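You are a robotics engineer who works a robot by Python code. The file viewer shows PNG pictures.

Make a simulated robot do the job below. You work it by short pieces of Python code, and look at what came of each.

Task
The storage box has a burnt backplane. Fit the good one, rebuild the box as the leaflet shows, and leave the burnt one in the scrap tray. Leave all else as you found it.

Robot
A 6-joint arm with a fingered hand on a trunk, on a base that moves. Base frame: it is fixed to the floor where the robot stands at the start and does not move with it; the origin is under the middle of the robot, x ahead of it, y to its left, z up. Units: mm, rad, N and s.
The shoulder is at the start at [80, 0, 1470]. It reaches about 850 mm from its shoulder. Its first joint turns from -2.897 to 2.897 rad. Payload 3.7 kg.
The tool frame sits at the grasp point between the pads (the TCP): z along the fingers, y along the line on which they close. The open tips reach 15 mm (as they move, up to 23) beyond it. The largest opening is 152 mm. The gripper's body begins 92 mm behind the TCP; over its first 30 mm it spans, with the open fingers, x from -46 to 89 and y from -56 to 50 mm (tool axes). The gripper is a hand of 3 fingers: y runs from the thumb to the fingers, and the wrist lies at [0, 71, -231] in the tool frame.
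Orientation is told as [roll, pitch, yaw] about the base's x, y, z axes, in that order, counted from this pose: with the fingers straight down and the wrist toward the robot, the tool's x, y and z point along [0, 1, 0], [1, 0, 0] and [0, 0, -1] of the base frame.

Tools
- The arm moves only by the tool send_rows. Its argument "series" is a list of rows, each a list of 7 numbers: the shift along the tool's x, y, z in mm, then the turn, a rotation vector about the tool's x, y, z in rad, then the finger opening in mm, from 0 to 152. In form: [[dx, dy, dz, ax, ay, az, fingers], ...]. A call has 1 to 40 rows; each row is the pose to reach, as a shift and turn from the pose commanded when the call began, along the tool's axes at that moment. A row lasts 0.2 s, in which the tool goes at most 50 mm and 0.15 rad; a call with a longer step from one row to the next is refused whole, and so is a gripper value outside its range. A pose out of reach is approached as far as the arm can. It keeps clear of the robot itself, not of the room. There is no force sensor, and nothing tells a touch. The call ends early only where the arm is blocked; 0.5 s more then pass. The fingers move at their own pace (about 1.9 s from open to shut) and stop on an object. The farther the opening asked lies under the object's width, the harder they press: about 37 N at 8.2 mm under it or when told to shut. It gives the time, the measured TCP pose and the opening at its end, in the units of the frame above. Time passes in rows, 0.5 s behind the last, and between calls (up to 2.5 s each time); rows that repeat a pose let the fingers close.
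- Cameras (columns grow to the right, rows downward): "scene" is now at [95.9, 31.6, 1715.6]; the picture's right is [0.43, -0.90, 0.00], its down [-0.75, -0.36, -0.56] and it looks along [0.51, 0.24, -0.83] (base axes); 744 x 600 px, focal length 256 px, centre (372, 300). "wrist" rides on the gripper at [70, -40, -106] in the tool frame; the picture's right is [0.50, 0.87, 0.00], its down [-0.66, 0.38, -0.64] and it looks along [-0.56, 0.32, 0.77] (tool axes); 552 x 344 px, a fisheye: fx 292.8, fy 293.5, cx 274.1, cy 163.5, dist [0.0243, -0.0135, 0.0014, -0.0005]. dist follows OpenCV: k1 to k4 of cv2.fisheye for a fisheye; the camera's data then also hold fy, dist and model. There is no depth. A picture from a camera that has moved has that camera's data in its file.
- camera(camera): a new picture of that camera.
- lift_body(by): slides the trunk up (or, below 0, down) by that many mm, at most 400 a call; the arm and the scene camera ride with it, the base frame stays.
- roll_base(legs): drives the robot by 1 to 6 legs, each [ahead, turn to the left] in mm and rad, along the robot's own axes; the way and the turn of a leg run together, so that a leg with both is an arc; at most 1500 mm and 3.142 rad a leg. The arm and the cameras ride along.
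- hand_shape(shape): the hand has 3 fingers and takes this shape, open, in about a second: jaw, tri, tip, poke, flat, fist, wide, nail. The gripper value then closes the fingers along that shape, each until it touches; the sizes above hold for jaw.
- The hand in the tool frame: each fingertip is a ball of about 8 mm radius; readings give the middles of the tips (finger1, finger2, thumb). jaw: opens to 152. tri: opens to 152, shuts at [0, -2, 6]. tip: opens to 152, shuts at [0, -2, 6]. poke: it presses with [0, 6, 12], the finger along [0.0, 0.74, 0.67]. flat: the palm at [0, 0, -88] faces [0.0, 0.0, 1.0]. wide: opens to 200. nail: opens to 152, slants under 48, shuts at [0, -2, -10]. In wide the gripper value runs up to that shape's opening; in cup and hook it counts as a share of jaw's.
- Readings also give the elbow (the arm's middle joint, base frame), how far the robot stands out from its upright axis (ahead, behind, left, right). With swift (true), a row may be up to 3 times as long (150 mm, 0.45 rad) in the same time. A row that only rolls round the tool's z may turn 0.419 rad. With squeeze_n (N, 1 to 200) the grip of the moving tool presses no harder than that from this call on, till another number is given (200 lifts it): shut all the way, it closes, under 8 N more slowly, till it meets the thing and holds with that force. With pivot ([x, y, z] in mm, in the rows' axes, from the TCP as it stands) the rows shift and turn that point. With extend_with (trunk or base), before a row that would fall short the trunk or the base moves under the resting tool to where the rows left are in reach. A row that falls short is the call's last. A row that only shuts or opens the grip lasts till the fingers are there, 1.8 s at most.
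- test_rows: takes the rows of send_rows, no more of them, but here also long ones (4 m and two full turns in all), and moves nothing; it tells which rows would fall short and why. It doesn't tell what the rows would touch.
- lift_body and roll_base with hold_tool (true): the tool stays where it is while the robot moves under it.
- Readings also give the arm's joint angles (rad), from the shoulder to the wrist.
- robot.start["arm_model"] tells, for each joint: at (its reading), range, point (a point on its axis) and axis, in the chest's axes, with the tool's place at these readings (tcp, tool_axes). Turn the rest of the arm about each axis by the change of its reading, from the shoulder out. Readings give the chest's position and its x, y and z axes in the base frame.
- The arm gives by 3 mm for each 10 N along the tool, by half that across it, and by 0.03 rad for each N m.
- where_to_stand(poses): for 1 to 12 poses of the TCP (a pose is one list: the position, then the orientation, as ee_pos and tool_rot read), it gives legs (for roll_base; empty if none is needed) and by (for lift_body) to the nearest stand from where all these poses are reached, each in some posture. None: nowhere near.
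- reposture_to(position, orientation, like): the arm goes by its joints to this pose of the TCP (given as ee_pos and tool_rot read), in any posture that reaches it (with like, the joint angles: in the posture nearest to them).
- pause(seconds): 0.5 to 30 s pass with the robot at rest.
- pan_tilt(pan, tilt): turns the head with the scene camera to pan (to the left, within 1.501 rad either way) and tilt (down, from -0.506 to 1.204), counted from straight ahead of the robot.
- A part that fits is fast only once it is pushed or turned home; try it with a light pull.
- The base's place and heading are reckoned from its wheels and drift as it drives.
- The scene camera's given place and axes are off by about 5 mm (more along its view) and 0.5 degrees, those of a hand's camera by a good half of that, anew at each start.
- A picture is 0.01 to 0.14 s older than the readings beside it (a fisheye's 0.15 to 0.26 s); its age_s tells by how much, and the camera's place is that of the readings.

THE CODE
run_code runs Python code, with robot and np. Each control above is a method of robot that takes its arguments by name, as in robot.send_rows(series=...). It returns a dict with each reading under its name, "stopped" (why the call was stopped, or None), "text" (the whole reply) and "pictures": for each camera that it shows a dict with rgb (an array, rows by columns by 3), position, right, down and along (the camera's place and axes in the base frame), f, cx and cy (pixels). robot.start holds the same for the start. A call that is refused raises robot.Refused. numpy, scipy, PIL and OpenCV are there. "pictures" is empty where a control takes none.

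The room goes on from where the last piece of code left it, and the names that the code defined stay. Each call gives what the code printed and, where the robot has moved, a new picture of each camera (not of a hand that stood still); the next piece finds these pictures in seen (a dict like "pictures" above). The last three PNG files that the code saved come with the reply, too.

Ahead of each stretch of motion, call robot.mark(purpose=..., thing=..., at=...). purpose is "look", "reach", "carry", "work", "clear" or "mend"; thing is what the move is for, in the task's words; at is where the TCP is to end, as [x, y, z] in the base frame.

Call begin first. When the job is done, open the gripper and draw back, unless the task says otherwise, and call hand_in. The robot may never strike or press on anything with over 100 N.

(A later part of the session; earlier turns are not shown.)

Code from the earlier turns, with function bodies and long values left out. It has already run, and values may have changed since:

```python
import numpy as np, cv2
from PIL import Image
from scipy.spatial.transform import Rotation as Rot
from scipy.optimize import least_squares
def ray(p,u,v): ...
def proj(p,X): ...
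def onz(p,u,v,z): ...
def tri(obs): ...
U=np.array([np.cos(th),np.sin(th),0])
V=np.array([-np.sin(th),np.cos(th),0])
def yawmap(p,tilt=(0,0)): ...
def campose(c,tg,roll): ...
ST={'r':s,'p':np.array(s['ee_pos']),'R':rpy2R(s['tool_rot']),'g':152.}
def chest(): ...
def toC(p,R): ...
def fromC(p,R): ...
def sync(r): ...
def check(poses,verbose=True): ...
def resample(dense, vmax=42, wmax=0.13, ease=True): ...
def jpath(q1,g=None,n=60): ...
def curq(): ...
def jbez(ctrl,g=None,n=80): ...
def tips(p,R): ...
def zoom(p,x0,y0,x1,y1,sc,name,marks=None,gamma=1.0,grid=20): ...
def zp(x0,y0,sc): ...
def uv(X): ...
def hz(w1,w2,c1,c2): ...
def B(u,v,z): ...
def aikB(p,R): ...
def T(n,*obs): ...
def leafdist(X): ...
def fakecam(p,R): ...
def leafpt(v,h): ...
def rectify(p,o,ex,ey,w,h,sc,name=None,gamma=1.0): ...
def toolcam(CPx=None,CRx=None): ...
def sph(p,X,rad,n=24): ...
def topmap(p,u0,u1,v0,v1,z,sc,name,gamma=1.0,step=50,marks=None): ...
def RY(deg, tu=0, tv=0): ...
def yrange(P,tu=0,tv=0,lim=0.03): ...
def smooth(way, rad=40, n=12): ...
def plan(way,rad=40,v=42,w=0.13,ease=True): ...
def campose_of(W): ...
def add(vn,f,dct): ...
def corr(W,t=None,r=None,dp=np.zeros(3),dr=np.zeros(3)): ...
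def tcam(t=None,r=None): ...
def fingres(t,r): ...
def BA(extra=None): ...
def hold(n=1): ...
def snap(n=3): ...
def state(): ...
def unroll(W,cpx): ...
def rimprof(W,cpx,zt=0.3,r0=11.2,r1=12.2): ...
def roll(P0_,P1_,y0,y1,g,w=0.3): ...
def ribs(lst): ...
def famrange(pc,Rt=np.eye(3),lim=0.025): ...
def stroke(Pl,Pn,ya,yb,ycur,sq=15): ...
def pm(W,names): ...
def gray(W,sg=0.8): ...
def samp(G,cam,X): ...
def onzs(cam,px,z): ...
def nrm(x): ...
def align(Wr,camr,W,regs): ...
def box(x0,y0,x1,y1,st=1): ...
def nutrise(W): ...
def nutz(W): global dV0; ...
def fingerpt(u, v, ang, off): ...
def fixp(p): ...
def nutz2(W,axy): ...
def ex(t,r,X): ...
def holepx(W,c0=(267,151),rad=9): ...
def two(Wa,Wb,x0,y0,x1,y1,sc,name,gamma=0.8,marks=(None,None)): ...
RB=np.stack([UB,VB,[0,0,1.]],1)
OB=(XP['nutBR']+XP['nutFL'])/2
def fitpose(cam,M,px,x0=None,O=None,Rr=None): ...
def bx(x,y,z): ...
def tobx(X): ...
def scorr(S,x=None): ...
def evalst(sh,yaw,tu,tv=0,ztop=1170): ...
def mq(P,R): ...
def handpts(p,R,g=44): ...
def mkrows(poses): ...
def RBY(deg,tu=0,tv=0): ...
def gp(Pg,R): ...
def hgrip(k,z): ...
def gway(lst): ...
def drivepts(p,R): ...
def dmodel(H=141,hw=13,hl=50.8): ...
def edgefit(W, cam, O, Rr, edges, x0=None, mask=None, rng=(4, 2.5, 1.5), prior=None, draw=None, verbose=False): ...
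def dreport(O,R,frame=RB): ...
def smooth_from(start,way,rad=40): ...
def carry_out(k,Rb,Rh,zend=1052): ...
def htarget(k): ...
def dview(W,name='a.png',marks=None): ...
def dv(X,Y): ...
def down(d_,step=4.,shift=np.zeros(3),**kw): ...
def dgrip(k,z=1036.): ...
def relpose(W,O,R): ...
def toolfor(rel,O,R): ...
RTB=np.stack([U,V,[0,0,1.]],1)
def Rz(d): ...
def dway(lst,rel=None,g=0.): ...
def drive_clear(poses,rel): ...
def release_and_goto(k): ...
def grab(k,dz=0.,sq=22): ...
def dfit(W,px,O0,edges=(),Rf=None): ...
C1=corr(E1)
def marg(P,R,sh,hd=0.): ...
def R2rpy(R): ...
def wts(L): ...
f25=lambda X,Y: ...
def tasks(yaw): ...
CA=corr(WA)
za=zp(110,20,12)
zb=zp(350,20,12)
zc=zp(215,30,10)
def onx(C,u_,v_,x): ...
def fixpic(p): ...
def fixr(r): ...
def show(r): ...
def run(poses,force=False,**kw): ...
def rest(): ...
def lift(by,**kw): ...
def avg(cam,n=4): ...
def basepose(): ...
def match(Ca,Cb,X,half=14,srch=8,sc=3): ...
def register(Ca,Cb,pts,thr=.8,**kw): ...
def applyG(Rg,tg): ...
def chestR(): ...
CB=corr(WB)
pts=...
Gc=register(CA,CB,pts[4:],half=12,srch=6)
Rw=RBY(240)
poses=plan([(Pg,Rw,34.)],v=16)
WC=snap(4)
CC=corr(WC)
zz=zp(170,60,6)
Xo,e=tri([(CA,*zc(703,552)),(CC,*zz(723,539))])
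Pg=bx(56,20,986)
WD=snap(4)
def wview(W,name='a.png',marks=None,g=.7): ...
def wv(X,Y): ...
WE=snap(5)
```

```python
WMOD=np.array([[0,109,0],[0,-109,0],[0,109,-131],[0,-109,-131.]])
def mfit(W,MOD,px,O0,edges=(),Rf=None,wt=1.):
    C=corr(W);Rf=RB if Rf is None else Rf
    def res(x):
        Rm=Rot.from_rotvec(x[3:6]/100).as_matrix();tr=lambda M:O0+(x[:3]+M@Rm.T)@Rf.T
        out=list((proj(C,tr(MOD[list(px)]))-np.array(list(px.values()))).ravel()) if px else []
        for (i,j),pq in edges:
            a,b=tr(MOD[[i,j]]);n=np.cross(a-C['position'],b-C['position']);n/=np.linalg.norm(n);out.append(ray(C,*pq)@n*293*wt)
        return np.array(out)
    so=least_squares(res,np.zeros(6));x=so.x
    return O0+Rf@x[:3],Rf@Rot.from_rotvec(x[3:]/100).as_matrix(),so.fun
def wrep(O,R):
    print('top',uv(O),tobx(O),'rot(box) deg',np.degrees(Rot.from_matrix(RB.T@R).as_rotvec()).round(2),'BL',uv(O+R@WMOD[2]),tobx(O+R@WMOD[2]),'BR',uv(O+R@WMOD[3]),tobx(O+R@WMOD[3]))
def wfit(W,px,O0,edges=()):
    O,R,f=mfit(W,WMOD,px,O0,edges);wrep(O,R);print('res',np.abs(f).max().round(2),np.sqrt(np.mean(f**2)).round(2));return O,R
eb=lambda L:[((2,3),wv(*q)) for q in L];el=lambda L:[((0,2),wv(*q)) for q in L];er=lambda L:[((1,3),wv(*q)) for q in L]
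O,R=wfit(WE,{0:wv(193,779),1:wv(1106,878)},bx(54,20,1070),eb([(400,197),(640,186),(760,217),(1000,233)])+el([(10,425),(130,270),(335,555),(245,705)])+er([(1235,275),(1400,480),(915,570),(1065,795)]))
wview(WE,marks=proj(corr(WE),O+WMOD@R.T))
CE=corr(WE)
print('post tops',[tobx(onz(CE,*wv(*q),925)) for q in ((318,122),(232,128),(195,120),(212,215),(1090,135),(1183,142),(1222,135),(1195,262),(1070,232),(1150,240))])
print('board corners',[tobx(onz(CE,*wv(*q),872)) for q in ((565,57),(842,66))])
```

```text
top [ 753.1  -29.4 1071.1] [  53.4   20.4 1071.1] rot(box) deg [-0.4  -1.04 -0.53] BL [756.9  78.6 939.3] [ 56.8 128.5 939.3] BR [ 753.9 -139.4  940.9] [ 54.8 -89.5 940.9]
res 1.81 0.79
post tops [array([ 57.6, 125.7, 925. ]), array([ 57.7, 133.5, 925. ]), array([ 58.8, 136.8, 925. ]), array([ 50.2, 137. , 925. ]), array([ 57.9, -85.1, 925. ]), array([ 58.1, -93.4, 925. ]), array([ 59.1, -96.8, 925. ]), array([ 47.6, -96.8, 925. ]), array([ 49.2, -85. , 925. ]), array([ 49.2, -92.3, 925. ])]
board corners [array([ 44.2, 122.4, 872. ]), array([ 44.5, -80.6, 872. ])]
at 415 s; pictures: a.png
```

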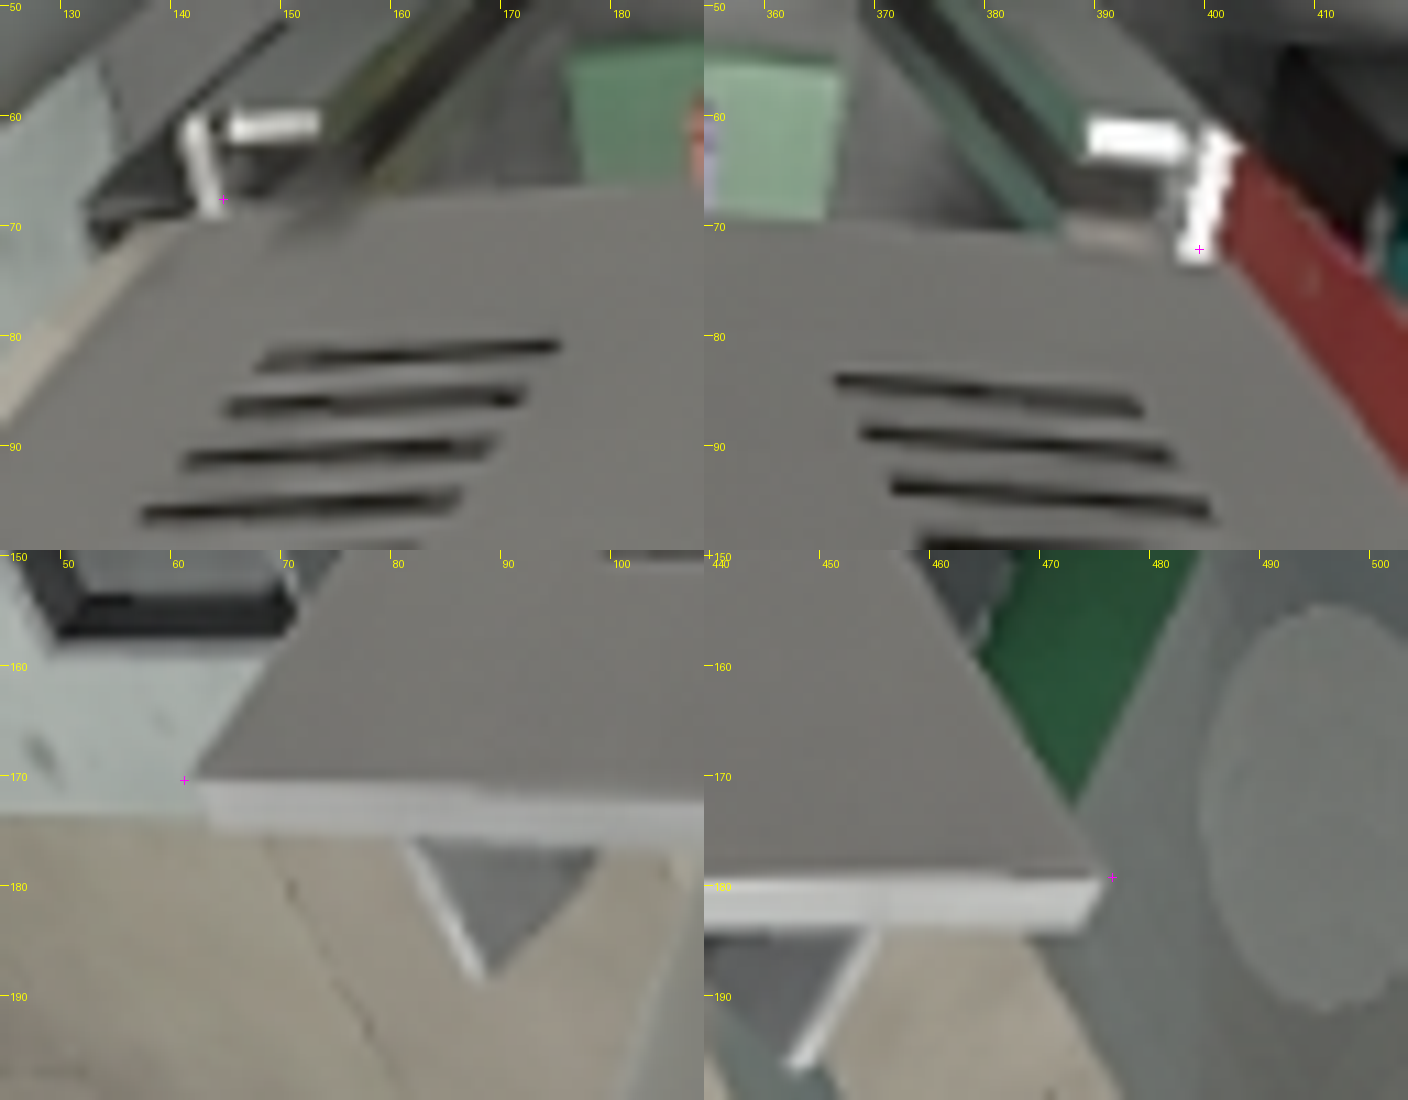

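```python
obsE=dict(px={0:wv(193,779),1:wv(1106,878)},edges=eb([(400,197),(640,186),(760,217),(1000,233)])+el([(10,425),(130,270),(335,555),(245,705)])+er([(1235,275),(1400,480),(915,570),(1065,795)]))
for H in (120,124,127,129,131):
    M=WMOD.copy();M[2:,2]=-H
    O,R,f=mfit(WE,M,obsE['px'],bx(54,20,1070),obsE['edges']);print(H,tobx(O),np.degrees(Rot.from_matrix(RB.T@R).as_rotvec()).round(2),np.sqrt(np.mean(f**2)).round(2),f.round(1))
wview(WC,'a.png');wview(WD,'b.png')
```

```text
120 [  53.    20.4 1070.3] [-0.35 -2.54 -0.55] 0.75 [ 0.2 -0.1 -0.4 -0.6 -0.6 -0.5 -0.7 -1.2  1.5  0.6 -0.7  0.2 -1.3 -0.9 -0.3  0.6]
124 [  53.1   20.4 1070.6] [-0.37 -1.97 -0.55] 0.39 [-0.2  0.   0.  -0.4 -0.   0.1 -0.1 -0.6  0.8 -0.3 -0.8  0.3 -0.5 -0.2 -0.2  0.5]
127 [  53.3   20.4 1070.8] [-0.38 -1.56 -0.54] 0.43 [-0.5  0.1  0.3 -0.2  0.4  0.5  0.3 -0.2  0.2 -1.  -0.7  0.4  0.2  0.3 -0.2  0.4]
129 [  53.3   20.4 1070.9] [-0.39 -1.3  -0.53] 0.59 [-0.6  0.1  0.4 -0.2  0.6  0.8  0.6  0.1 -0.1 -1.4 -0.7  0.5  0.6  0.6 -0.1  0.3]
131 [  53.4   20.4 1071.1] [-0.4  -1.04 -0.53] 0.79 [-0.8  0.2  0.6 -0.1  0.9  1.1  0.8  0.4 -0.5 -1.8 -0.7  0.5  1.   0.9 -0.1  0.2]
at 415 s; pictures: a.png, b.png
```

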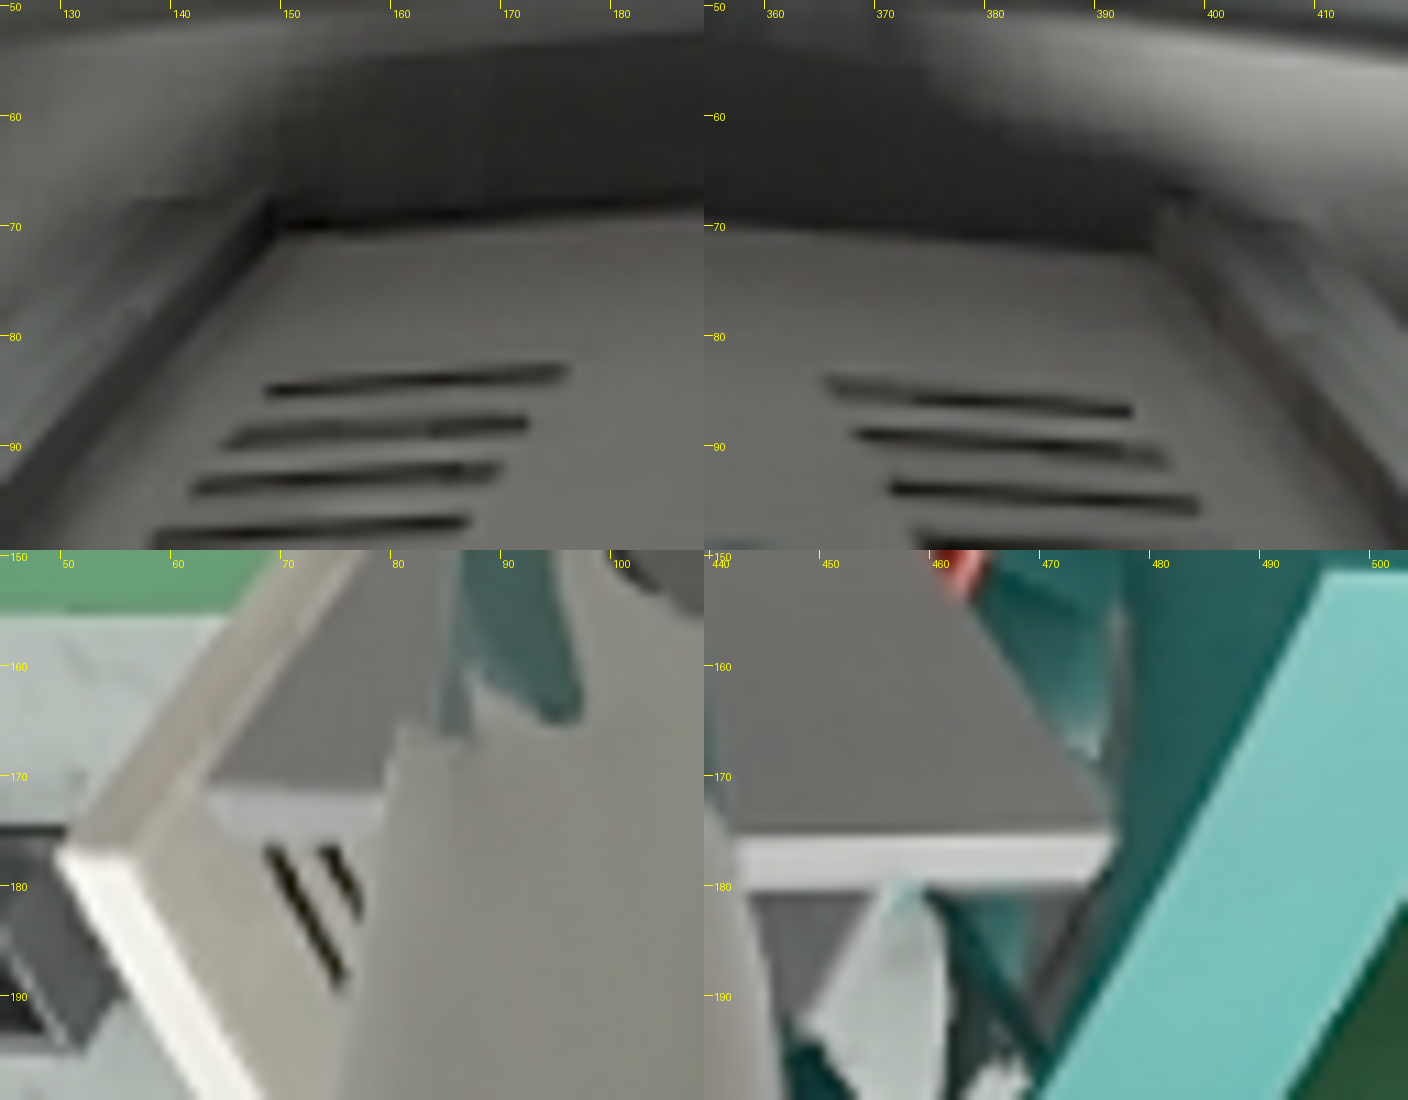

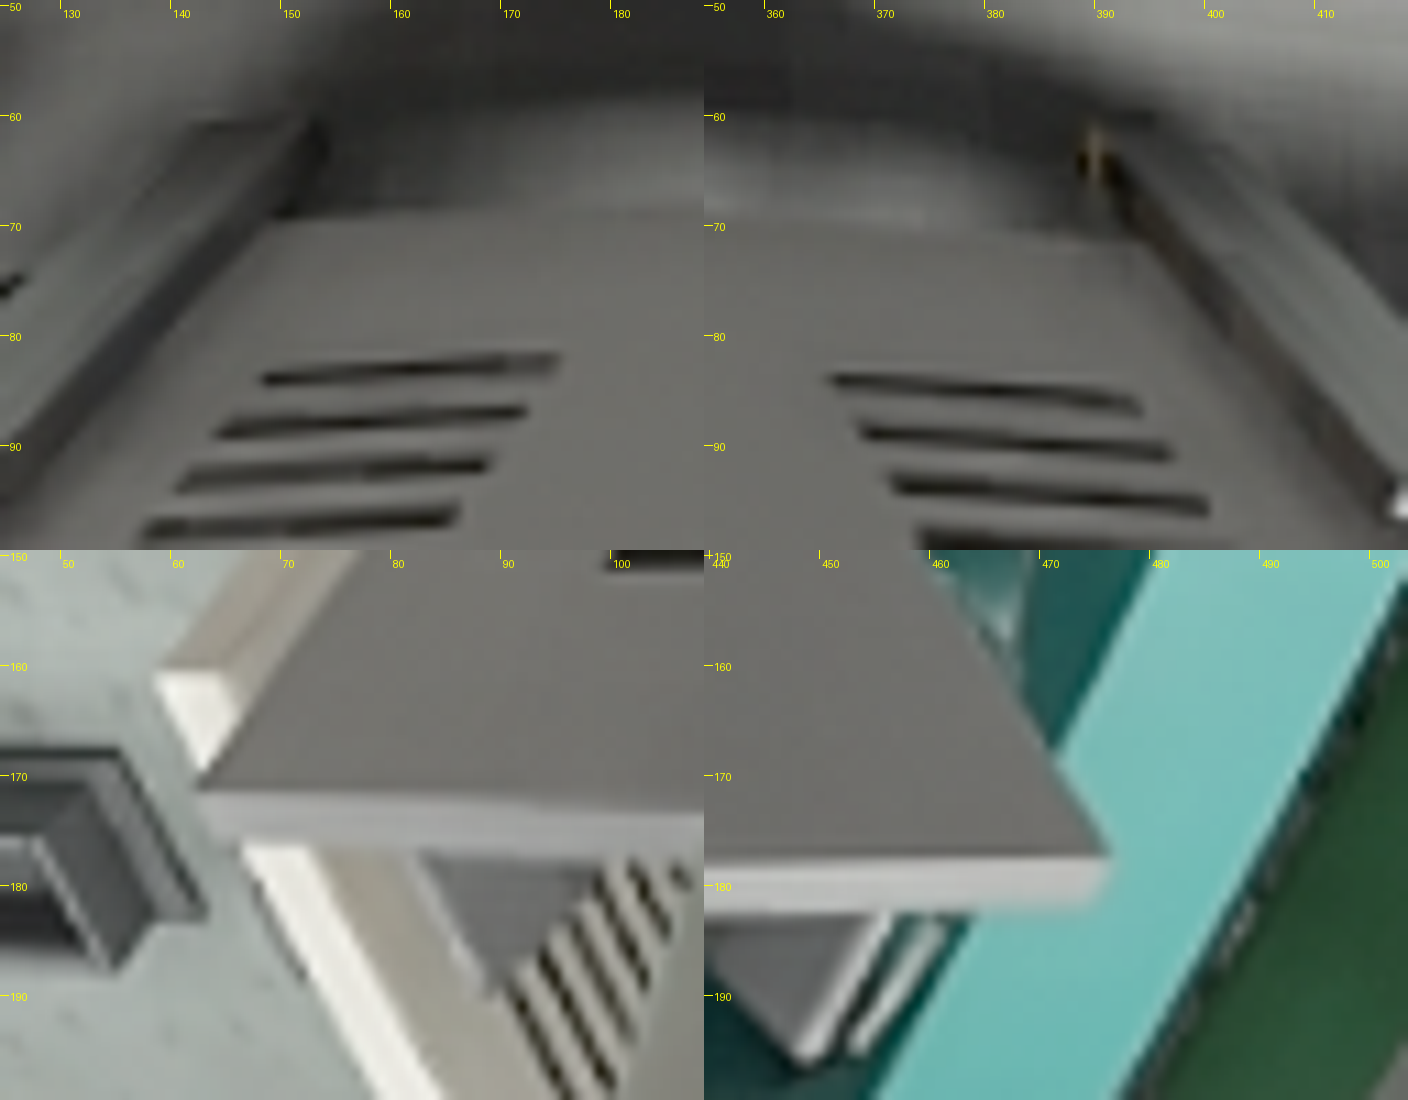

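```python
obsC=dict(px={0:wv(205,788),1:wv(1118,835)},edges=eb([(400,227),(680,208),(740,225),(1120,254)])+el([(345,560),(250,715)])+er([(935,570),(1080,770)]))
for H in (124,127,129,131):
    M=WMOD.copy();M[2:,2]=-H
    O,R,f=mfit(WC,M,obsC['px'],bx(54,20,994),obsC['edges']);print(H,tobx(O),np.degrees(Rot.from_matrix(RB.T@R).as_rotvec()).round(2),np.sqrt(np.mean(f**2)).round(2),tobx(O+R@M[2]),tobx(O+R@M[3]))
for q0,q1 in (((790,297,za),(275,237)),((235,297,zb),(1150,256))):
    X,e=tri([(CA,*q0[2](*q0[:2])),(CC,*wv(*q1))]);print(tobx(X),e)
X,e=tri([(CA,*za(103,997)),(CC,*wv(205,788))]);print(tobx(X),e)
X,e=tri([(CA,*zb(880,1008)),(CC,*wv(1118,835))]);print(tobx(X),e)
```

```text
124 [ 54.7  21.2 994.8] [ 0.14 -0.84 -0.13] 0.37 [ 56.7 130.5 871.1] [ 56.2 -87.5 870.6]
127 [ 54.7  21.2 994.8] [ 0.13 -0.28 -0.12] 0.39 [ 55.6 130.5 868.1] [ 55.1 -87.5 867.6]
129 [ 54.8  21.2 994.9] [ 0.12  0.08 -0.11] 0.41 [ 54.8 130.5 866.1] [ 54.4 -87.5 865.6]
131 [ 54.8  21.2 994.9] [ 0.12  0.43 -0.11] 0.43 [ 54.  130.5 864.1] [ 53.6 -87.5 863.7]
[ 56.9 122.5 872.4] [0.0, 0.0]
[ 58.4 -79.  875.6] [0.1, 0.1]
[ 54.5 130.1 994.9] [0.1, 0.1]
[ 54.9 -87.  995.3] [0.3, 0.4]
at 415 s; pictures: none, as the robot has not moved
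```

```python
WMOD[2:,2]=-128.5
O,R=wfit(WE,obsE['px'],bx(54,20,1070),obsE['edges']);REL=relpose(WE,O,R)
POSTS=[(60,-162,1048),(-60,-162,1039),(60,162,1039),(-60,162,1048)]
def obst(X):
    # distance of points to the tall posts, the filter, the fan, the slotted posts and the leaflet
    b=(X-OB)@RB;b[:,2]=X[:,2];d={}
    box=lambda x0,x1,y0,y1,z1:np.sqrt(np.maximum(np.maximum(x0-b[:,0],b[:,0]-x1),0)**2+np.maximum(np.maximum(y0-b[:,1],b[:,1]-y1),0)**2+np.maximum(b[:,2]-z1,0)**2).min()
    d['post']=min(box(x-5,x+5,y-5,y+5,z) for x,y,z in POSTS);d['filter']=box(-50,50,138,150,983);d['fan']=box(-50,50,-160,-110,987)
    d['slotposts']=min(box(s_*53.5-6,s_*53.5+6,y-7,y+7,926) for s_ in (-1,1) for y in (131,-91))
    u_,v_,z_=X@U,X@V,X[:,2];n=np.array([-263,133.])/np.hypot(263,133);t_=np.array([133,263.])/np.hypot(263,133)
    dn=(u_-832)*n[0]+(z_-865)*n[1];dt=(u_-832)*t_[0]+(z_-865)*t_[1]
    d['leaf']=np.sqrt(np.maximum(dn,0)**2+np.maximum(dt-297,0)**2+np.maximum(np.maximum(v_-222,-215-v_),0)**2).min()
    return d
def clear(poses,rel=None,pts=None):
    w={}
    for p,R_,g in poses:
        sets=[('hand',handpts(p,R_,g),10)]
        if pts is not None: sets.append(('part',p+R_@rel[0]+pts@(R_@rel[1]).T,0))
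        for nm,X,rad in sets:
            for k_,v_ in obst(X).items(): w[nm+' '+k_]=min(w.get(nm+' '+k_,1e9),round(float(v_-rad),1))
    print({k_:v_ for k_,v_ in w.items() if v_<60});return min(w.values())
WP_R=np.array([[x,y,z] for x in (0,-13) for y in np.linspace(-109,109,45) for z in np.linspace(-128.5,0,14) if x==0 or (z>-110 and abs(y)<103)])
lst=[(B(800,-24,1076),RB),(B(803,250,1076),RB),(B(825,352,1068),RB),(B(901.5,346,1052),RTB),(B(901.5,346,1030),RTB)]
poses=plan(dway(lst),rad=[18,60,40,15],v=30);ok=check(poses);c_=clear(poses,REL,WP_R)
```

```text
top [ 753.   -29.5 1070.9] [  53.3   20.4 1070.9] rot(box) deg [-0.39 -1.36 -0.53] BL [757.5  78.6 941.7] [ 57.4 128.5 941.7] BR [ 754.5 -139.3  943.2] [ 55.3 -89.5 943.2]
res 1.29 0.54
rows 19 margin 0.083 max dq 0.18 bad [] q end [-0.53  0.85  0.    0.76  0.33 -0.98  2.65]
{'hand post': 27.8, 'part post': 22.6, 'part filter': 17.7, 'part fan': 26.4, 'part slotposts': 18.4, 'part leaf': 15.0}
at 415 s; pictures: none, as the robot has not moved
```

```python
run(poses,squeeze_n=20);rest();state()
WF=snap(5);wview(WF)
zoom(WF,110,10,440,100,4.2,'b.png',gamma=.7)
```

```text
rows 19 margin 0.083 max dq 0.18 bad [] q end [-0.53  0.85  0.    0.76  0.33 -0.98  2.65]
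{'stopped': None, 't': 419.4, 'finger_gap': 14.3, 'joint angles': [-0.529, 0.853, 0.0, 0.744, 0.335, -0.974, 2.644], 'robot x, y, heading': [363.4, 23.2, 0.341]} chest z 1478.3
meas-cmd uv [1.4 0.5 0.3] [ 0.004 -0.     0.004]
tcp [ 905.3  346.  1021.1] cmd [ 904.   345.7 1021. ] rot err [ 0.004 -0.     0.004] gap 14.3 [[5.8, 3.5, 1.7], [-9.8, 6.7, 4.4], [-0.6, -7.2, 2.3]]
at 420 s; pictures: scene, wrist, a.png, b.png
```

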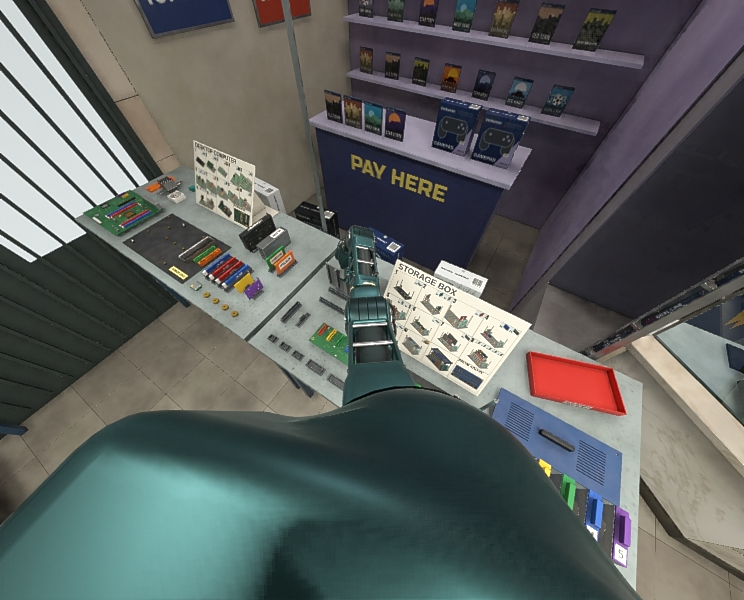

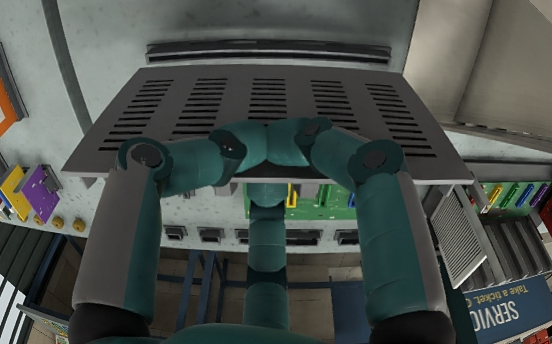

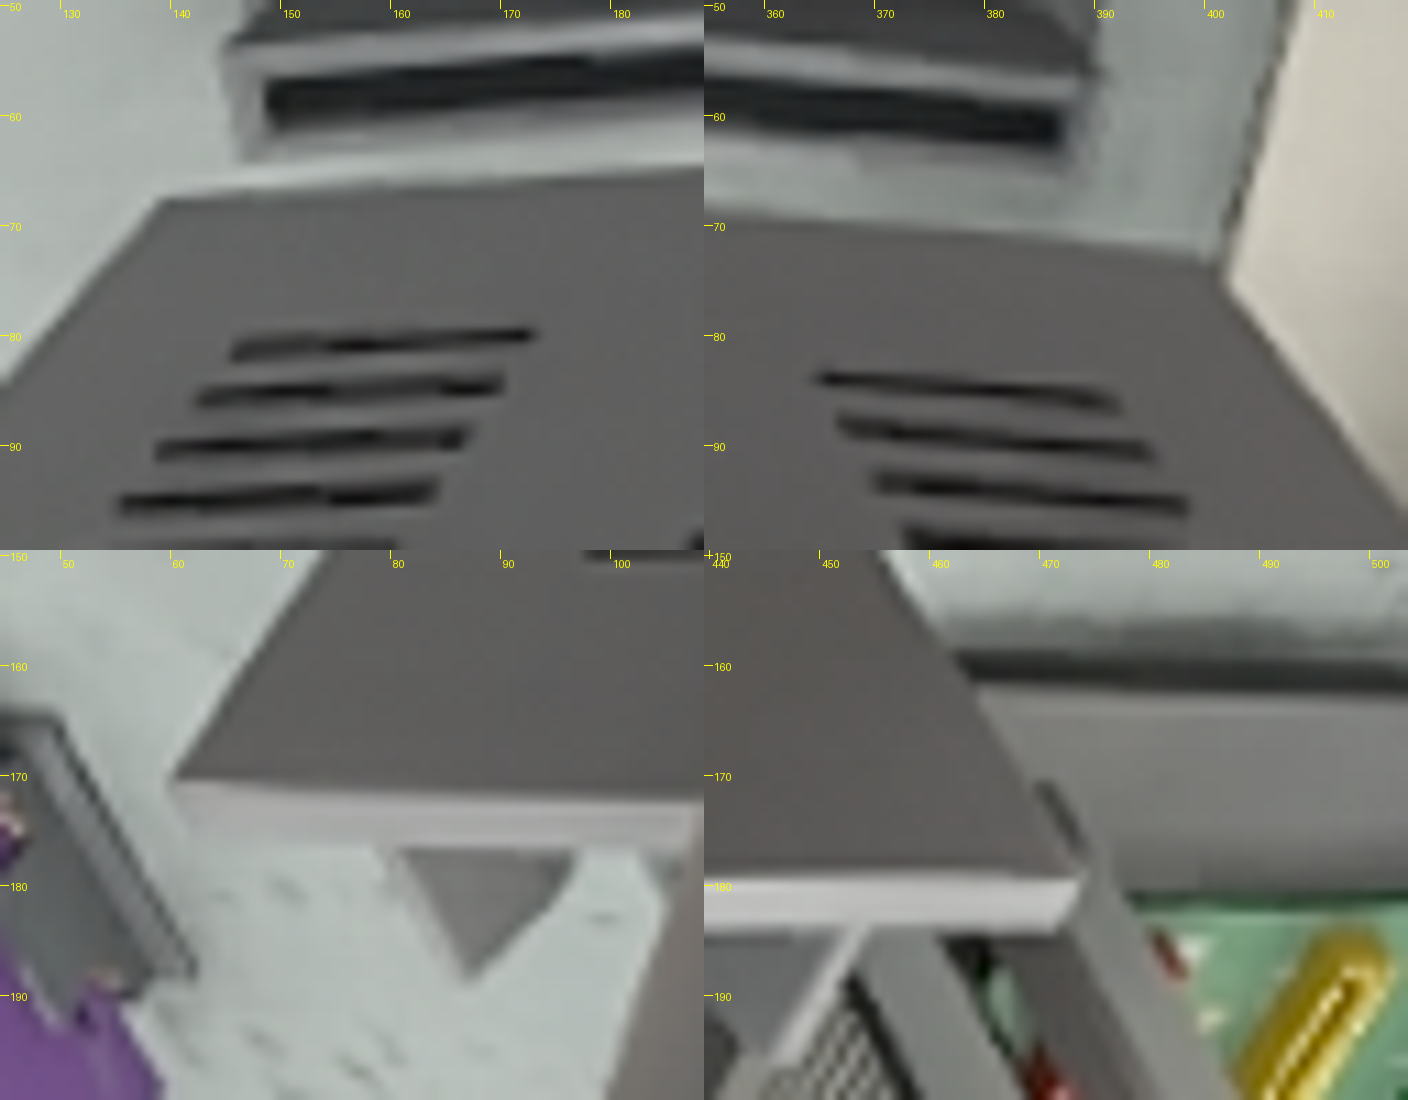

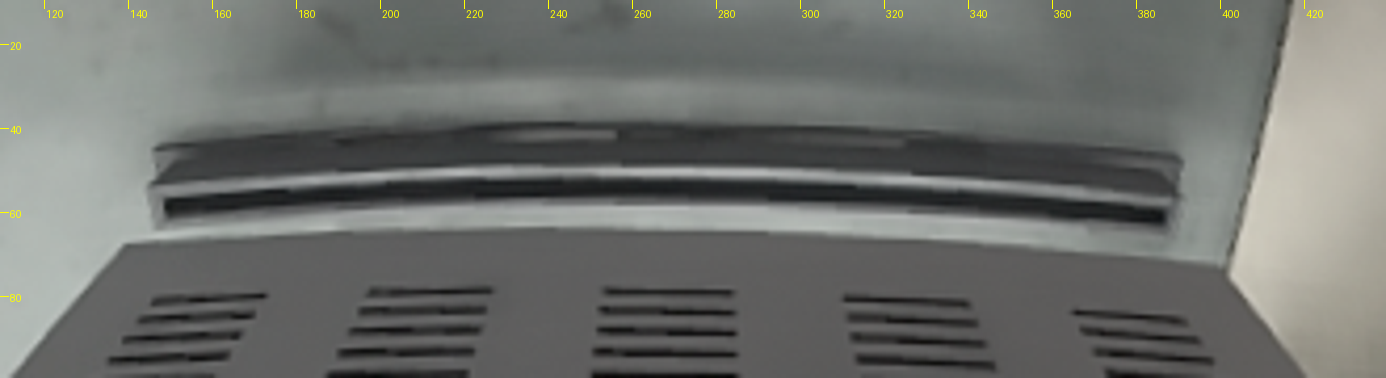

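```python
O,R=wfit(WF,{0:wv(172,779),1:wv(1083,878),2:wv(160,199),3:wv(1206,260)},B(901,346,1030),eb([(400,183),(680,165),(740,210),(1100,249)])+el([(10,380),(320,560)])+er([(1300,375),(1400,500),(885,565),(1000,740)]))
CF=corr(WF)
for z in (877,880,883,886):
    print(z,[uv(onz(CF,*wv(*q),z))[:2] for q in ((264,84),(268,130),(1063,110),(1057,152))],'outer',[uv(onz(CF,*wv(*q),z))[:2] for q in ((222,48),(240,165),(1103,78),(1085,180))])
# rail height from the earlier side view
X,e=tri([(CF,*wv(266,107)),(C1,*proj(C1,B(905.5,473,866))[0])]);print(uv(X),e)
print('plate corners',[uv(onz(CF,*zp(110,10,4.2)(*q),861)) for q in ((155,147),(1183,160))])
```

```text
top [ 901.6  346.2 1033.4] [ 200.3  396.7 1033.4] rot(box) deg [ 0.58 -0.27 -0.58] BL [903.9 456.4 906. ] [202. 507. 906.] BR [900.7 238.5 903.8] [199.8 289.  903.8]
res 2.23 0.79
877 [array([901.9, 461.8]), array([897.6, 462.3]), array([901.6, 240.6]), array([897.8, 240.3])] outer [array([905.5, 465.1]), array([894.6, 465.7]), array([904.9, 237.5]), array([895.5, 237.3])]
880 [array([903. , 460.4]), array([898.7, 460.8]), array([902.7, 241.8]), array([898.9, 241.6])] outer [array([906.6, 463.6]), array([895.7, 464.2]), array([905.9, 238.8]), array([896.6, 238.5])]
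883 [array([904. , 458.9]), array([899.9, 459.4]), array([903.8, 243. ]), array([900. , 242.8])] outer [array([907.6, 462.1]), array([896.9, 462.7]), array([907. , 240.1]), array([897.8, 239.8])]
886 [array([905.1, 457.5]), array([901. , 457.9]), array([904.9, 244.2]), array([901.2, 244. ])] outer [array([908.6, 460.6]), array([898.1, 461.2]), array([908. , 241.3]), array([899. , 241.1])]
[901.  460.5 878.3] [1.1, 0.6]
plate corners [array([909.7, 469.2, 861. ]), array([908.7, 232.3, 861. ])]
at 420 s; pictures: none, as the robot has not moved
```

```python
REL=relpose(WF,O,R);RAIL2=B(901.6,351.0,0)
poses=dway([(RAIL2+[0,0,z],RTB) for z in (1029,1022,1016,1012)])
run(poses,squeeze_n=20);rest();state()
WG=snap(5);wview(WG)
```

```text
rows 4 margin 0.375 max dq 0.08 bad [] q end [-0.54  0.91  0.    0.54  0.36 -0.85  2.59]
{'stopped': None, 't': 421.1, 'finger_gap': 14.3, 'joint angles': [-0.543, 0.925, 0.0, 0.515, 0.368, -0.836, 2.574], 'robot x, y, heading': [363.4, 23.2, 0.341]} chest z 1478.3
meas-cmd uv [0.6 2.  1. ] [ 0.002 -0.004  0.005]
tcp [ 904.6  352.1 1000.8] cmd [903.9 350.4 999.6] rot err [ 0.002 -0.003  0.006] gap 14.3 [[5.8, 3.5, 1.7], [-9.8, 6.7, 4.4], [-0.6, -7.2, 2.3]]
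at 422 s; pictures: scene, wrist, a.png
```

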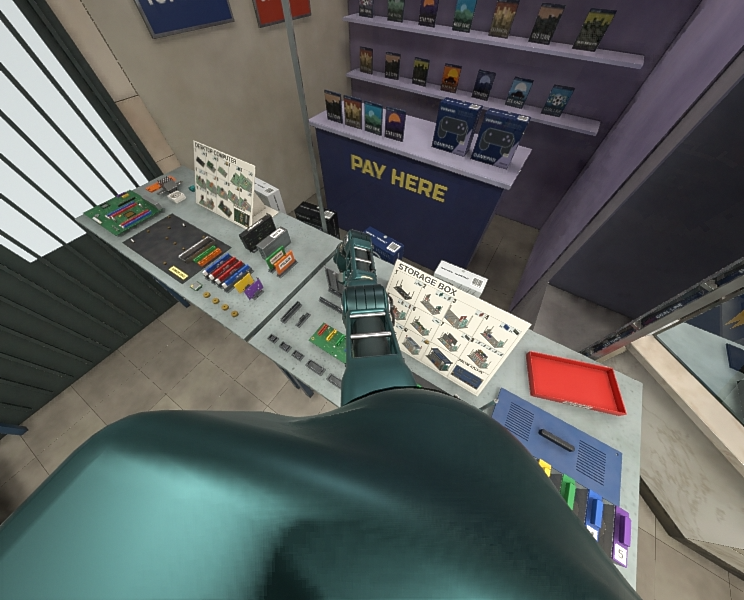

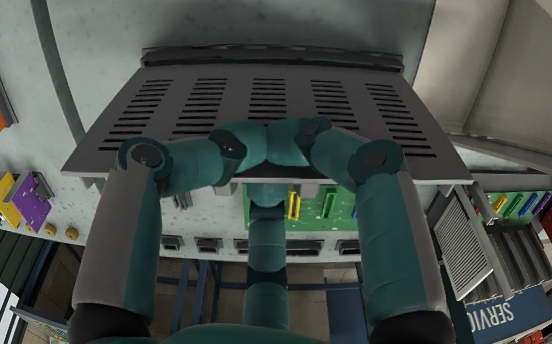

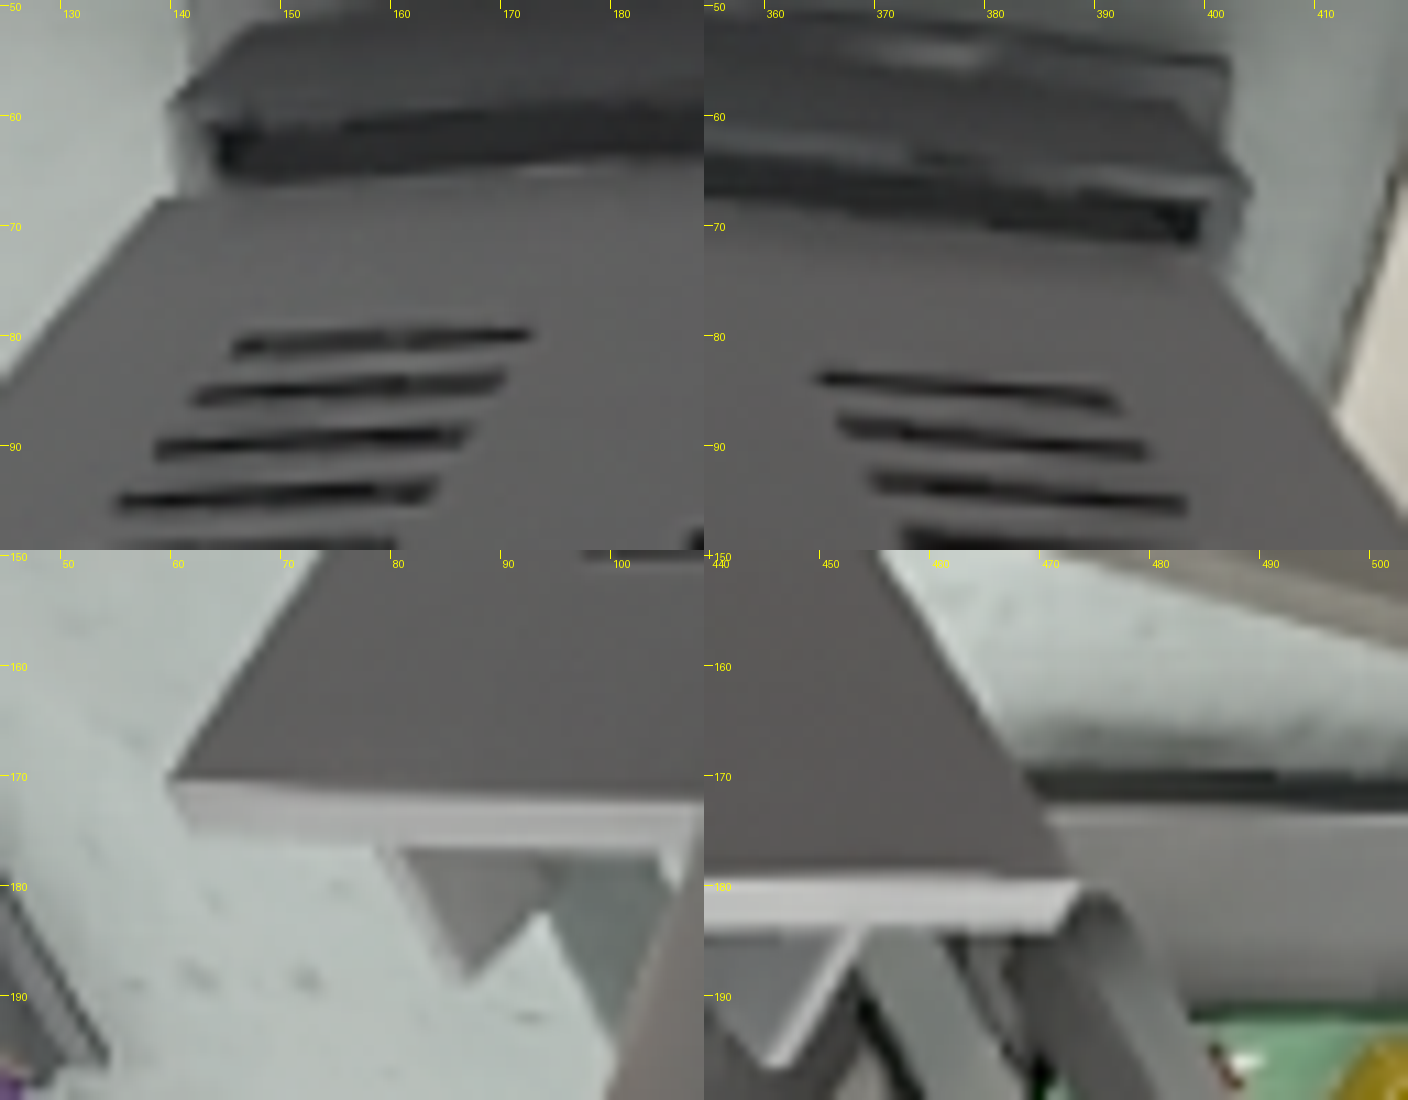

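```python
CG=corr(WG)
for qf,qg in (((264,84),(213,132)),((268,130),(218,181)),((1063,110),(1204,203)),((1057,152),(1197,246)),((222,48),(165,105)),((1103,78),(1252,183))):
    X,e=tri([(CF,*wv(*qf)),(CG,*wv(*qg))]);print(uv(X),e,'on 878',uv(onz(CG,*wv(*qg),878)))
for z in (880,884,888,892):
    a_,b_=onz(CG,*wv(160,199),z),onz(CG,*wv(1206,260),z);print(z,uv(a_),uv(b_),np.linalg.norm(a_-b_).round(1),uv((a_+b_)/2))
O,R=wfit(WG,{0:wv(168,779),1:wv(1083,878),2:wv(160,199),3:wv(1206,260)},B(901,346,1012),el([(10,378),(320,555)])+er([(1300,375),(1400,500),(885,565),(1000,740)]))
```

```text
[869.7 505.3 787.5] [0.1, 0.1] on 878 [904.6 461.5 878. ]
[865.1 504.4 790.5] [0.1, 0.1] on 878 [900.4 461.9 878. ]
[899.7 237.1 868.9] [1.0, 1.1] on 878 [904.2 241.3 878. ]
[896.2 237.2 869.8] [1.1, 1.1] on 878 [900.5 241.  878. ]
[890.6 487.1 833.7] [0.4, 0.4] on 878 [907.2 465.3 878. ]
[906.2 238.2 879. ] [0.7, 0.7] on 878 [906.4 237.6 878. ]
880 [900.  466.3 880. ] [900.2 240.9 880. ] 225.5 [900.1 353.6 880. ]
884 [901.6 464.3 884. ] [901.8 242.9 884. ] 221.4 [901.7 353.6 884. ]
888 [903.3 462.3 888. ] [903.5 244.8 888. ] 217.4 [903.4 353.5 888. ]
892 [904.9 460.2 892. ] [905.1 246.8 892. ] 213.4 [905.  353.5 892. ]
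top [ 901.9  353.9 1012.3] [ 200.5  404.5 1012.3] rot(box) deg [-0.21 -0.19  0.47] BL [901.9 462.5 883.4] [200.  513.  883.4] BR [902.7 244.5 884.2] [201.8 295.  884.2]
res 2.07 0.85
at 422 s; pictures: none, as the robot has not moved
```

```python
down(6,step=3,shift=U*0.9-V*2.1,squeeze_n=20);rest();state()
WH=snap(5)
def wlow(W,name='a.png',marks=None,g=.55,y0=52):
    ims=[]
    for x0 in (130,372):
        zoom(W,x0,y0,x0+40,y0+30,17,name,gamma=g,grid=5,marks=marks);ims.append(np.array(Image.open(name)))
    top=np.hstack(ims);zoom(W,230,y0-4,310,y0+20,17,name,gamma=g,grid=5,marks=marks)
    Image.fromarray(np.vstack([top,np.array(Image.open(name))])).save(name)
def wl(X,Y,y0=52):
    if Y>=510: return zp(230,y0-4,17)(X,Y-510)
    return zp(130 if X<680 else 372,y0,17)(X%680,Y)
wlow(WH)
```

```text
rows 3 margin 0.419 max dq 0.04 bad [] q end [-0.53  0.92  0.    0.5   0.38 -0.82  2.56]
{'stopped': None, 't': 422.5, 'finger_gap': 14.3, 'joint angles': [-0.538, 0.935, 0.0, 0.468, 0.384, -0.803, 2.55], 'robot x, y, heading': [363.4, 23.2, 0.341]} chest z 1478.3
meas-cmd uv [-0.3  1.6  0.4] [ 0.002 -0.003  0.006]
tcp [904.4 349.8 994. ] cmd [904.8 348.3 993.6] rot err [ 0.001 -0.004  0.004] gap 14.3 [[5.8, 3.5, 1.7], [-9.8, 6.7, 4.4], [-0.6, -7.2, 2.3]]
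at 423 s; pictures: scene, wrist, a.png
```

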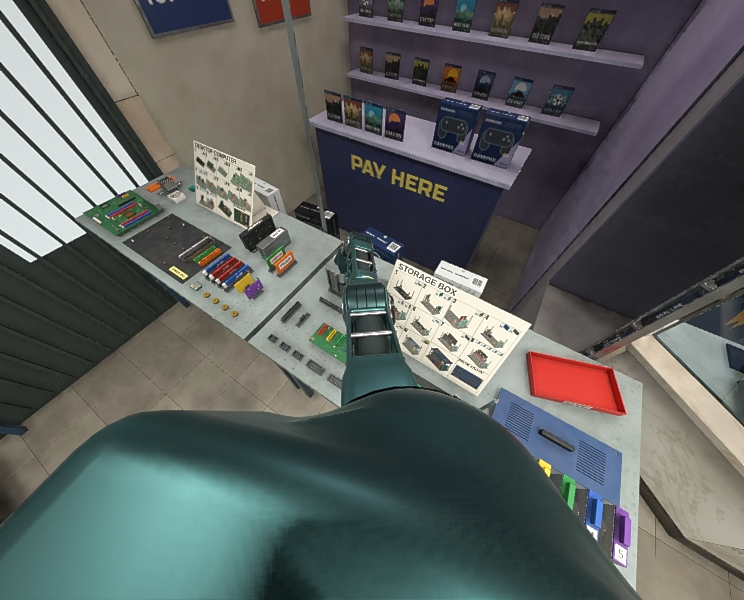

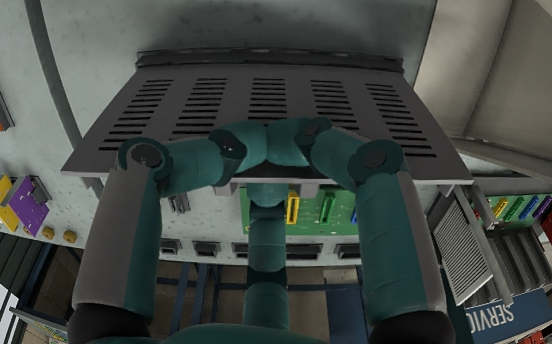

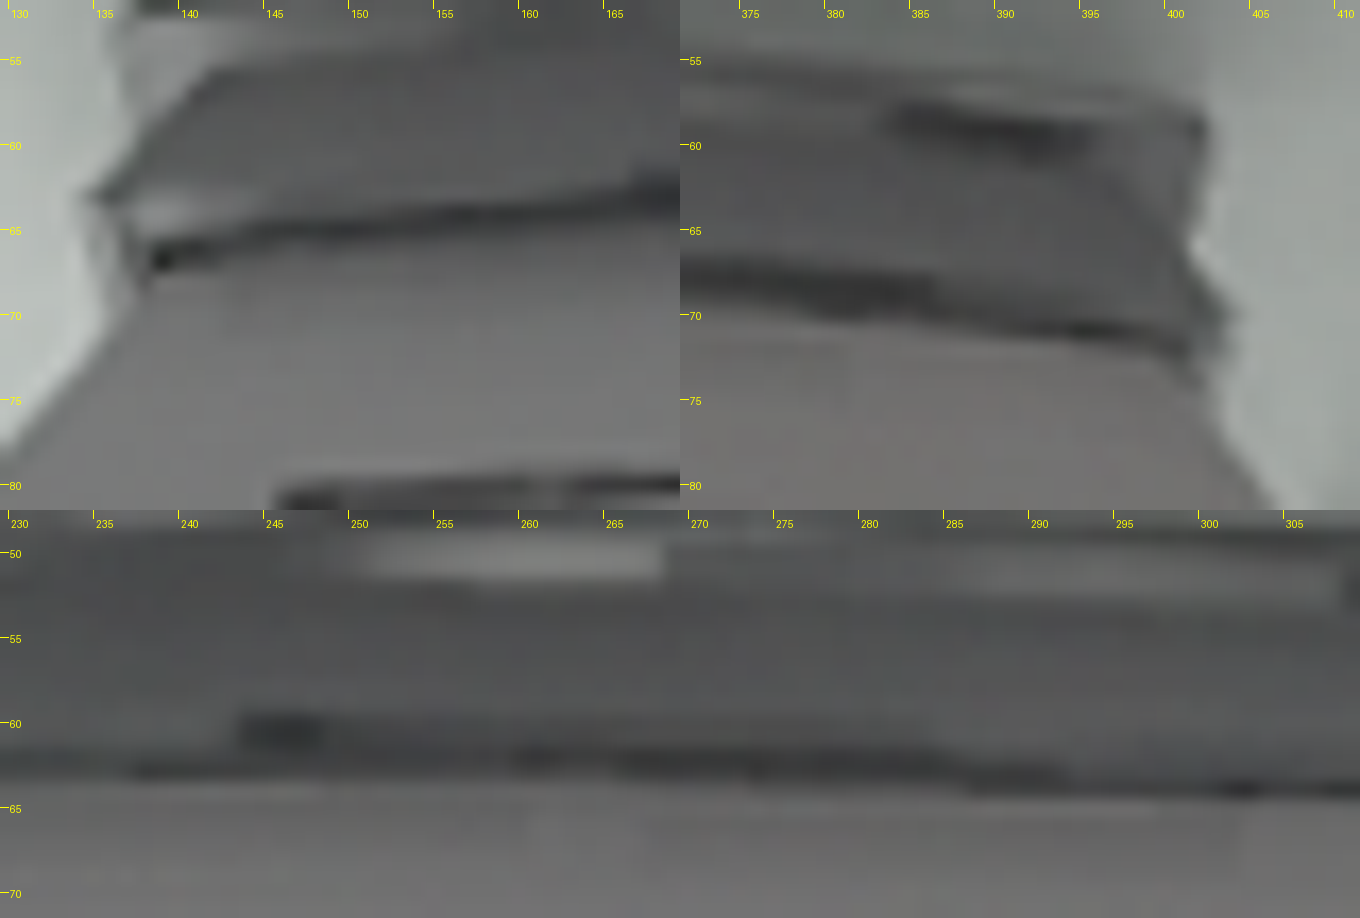

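```python
down(6,step=2,shift=V*0.5,squeeze_n=20);rest();state()
WI=snap(5);wlow(WI)
```

```text
rows 4 margin 0.375 max dq 0.03 bad [] q end [-0.53  0.95  0.    0.41  0.4  -0.77  2.53]
{'stopped': None, 't': 424.1, 'finger_gap': 14.3, 'joint angles': [-0.538, 0.96, 0.0, 0.387, 0.405, -0.754, 2.522], 'robot x, y, heading': [363.4, 23.2, 0.341]} chest z 1478.3
meas-cmd uv [-0.2  1.5  0.8] [ 0.001 -0.004  0.004]
tcp [904.8 350.4 988.7] cmd [904.8 348.8 987.6] rot err [ 0.001 -0.004  0.004] gap 14.3 [[5.8, 3.5, 1.7], [-9.8, 6.7, 4.4], [-0.6, -7.2, 2.3]]
at 425 s; pictures: scene, wrist, a.png
```

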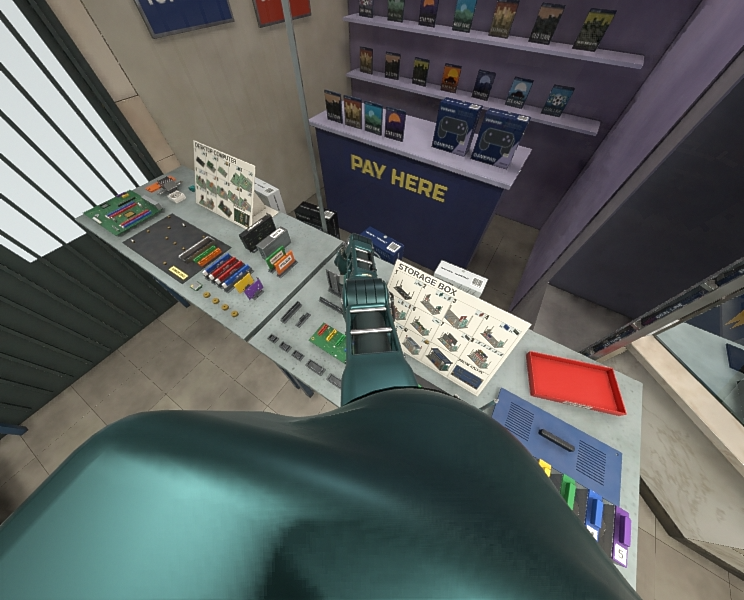

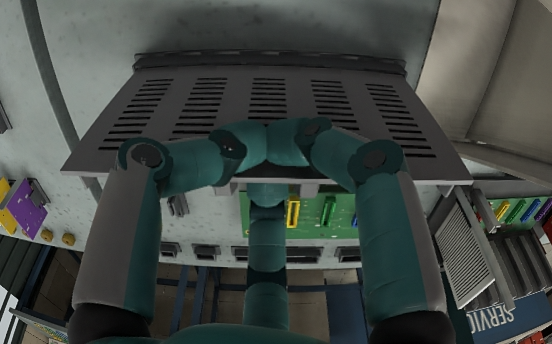

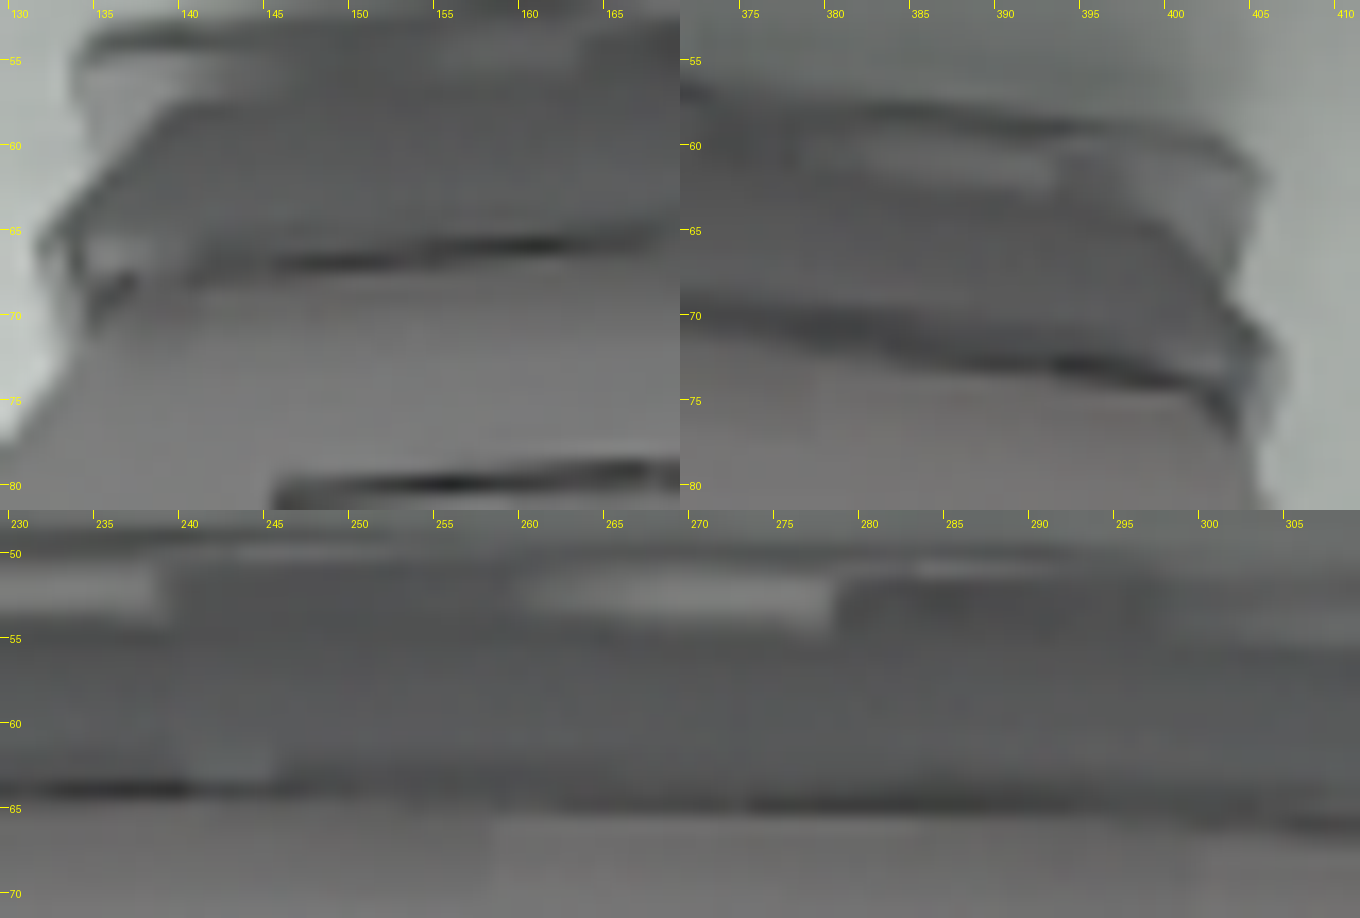

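```python
lift(-12);rest();state()
r=down(4,step=2,squeeze_n=20);rest();state()
WJ=snap(5);wview(WJ)
```

```text
lift None -10.8 [-827.0, 13.0]
tcp [904.  351.2 976. ] cmd [904.8 348.8 975.6] rot err [ 0.005 -0.004  0.005] gap 14.3 [[5.8, 3.5, 1.7], [-9.8, 6.7, 4.4], [-0.6, -7.2, 2.3]]
rows 2 margin 9 max dq 0 bad [0, 1] q end [-0.54  0.96  0.    0.38  0.41 -0.75  2.52]
Traceback (most recent call last):
  File "code164", line 2, in <module>
    r=down(4,step=2,squeeze_n=20);rest();state()
  File "code103", line 5, in down
    r=run(poses,**kw);return r
  File "code149", line 16, in run
    if not check(poses) and not force: raise Exception('path not feasible')
                                       ^^^^^^^^^^^^^^^^^^^^^^^^^^^^^^^^^^^^
Exception: path not feasible
at 426 s; pictures: scene, wrist
```

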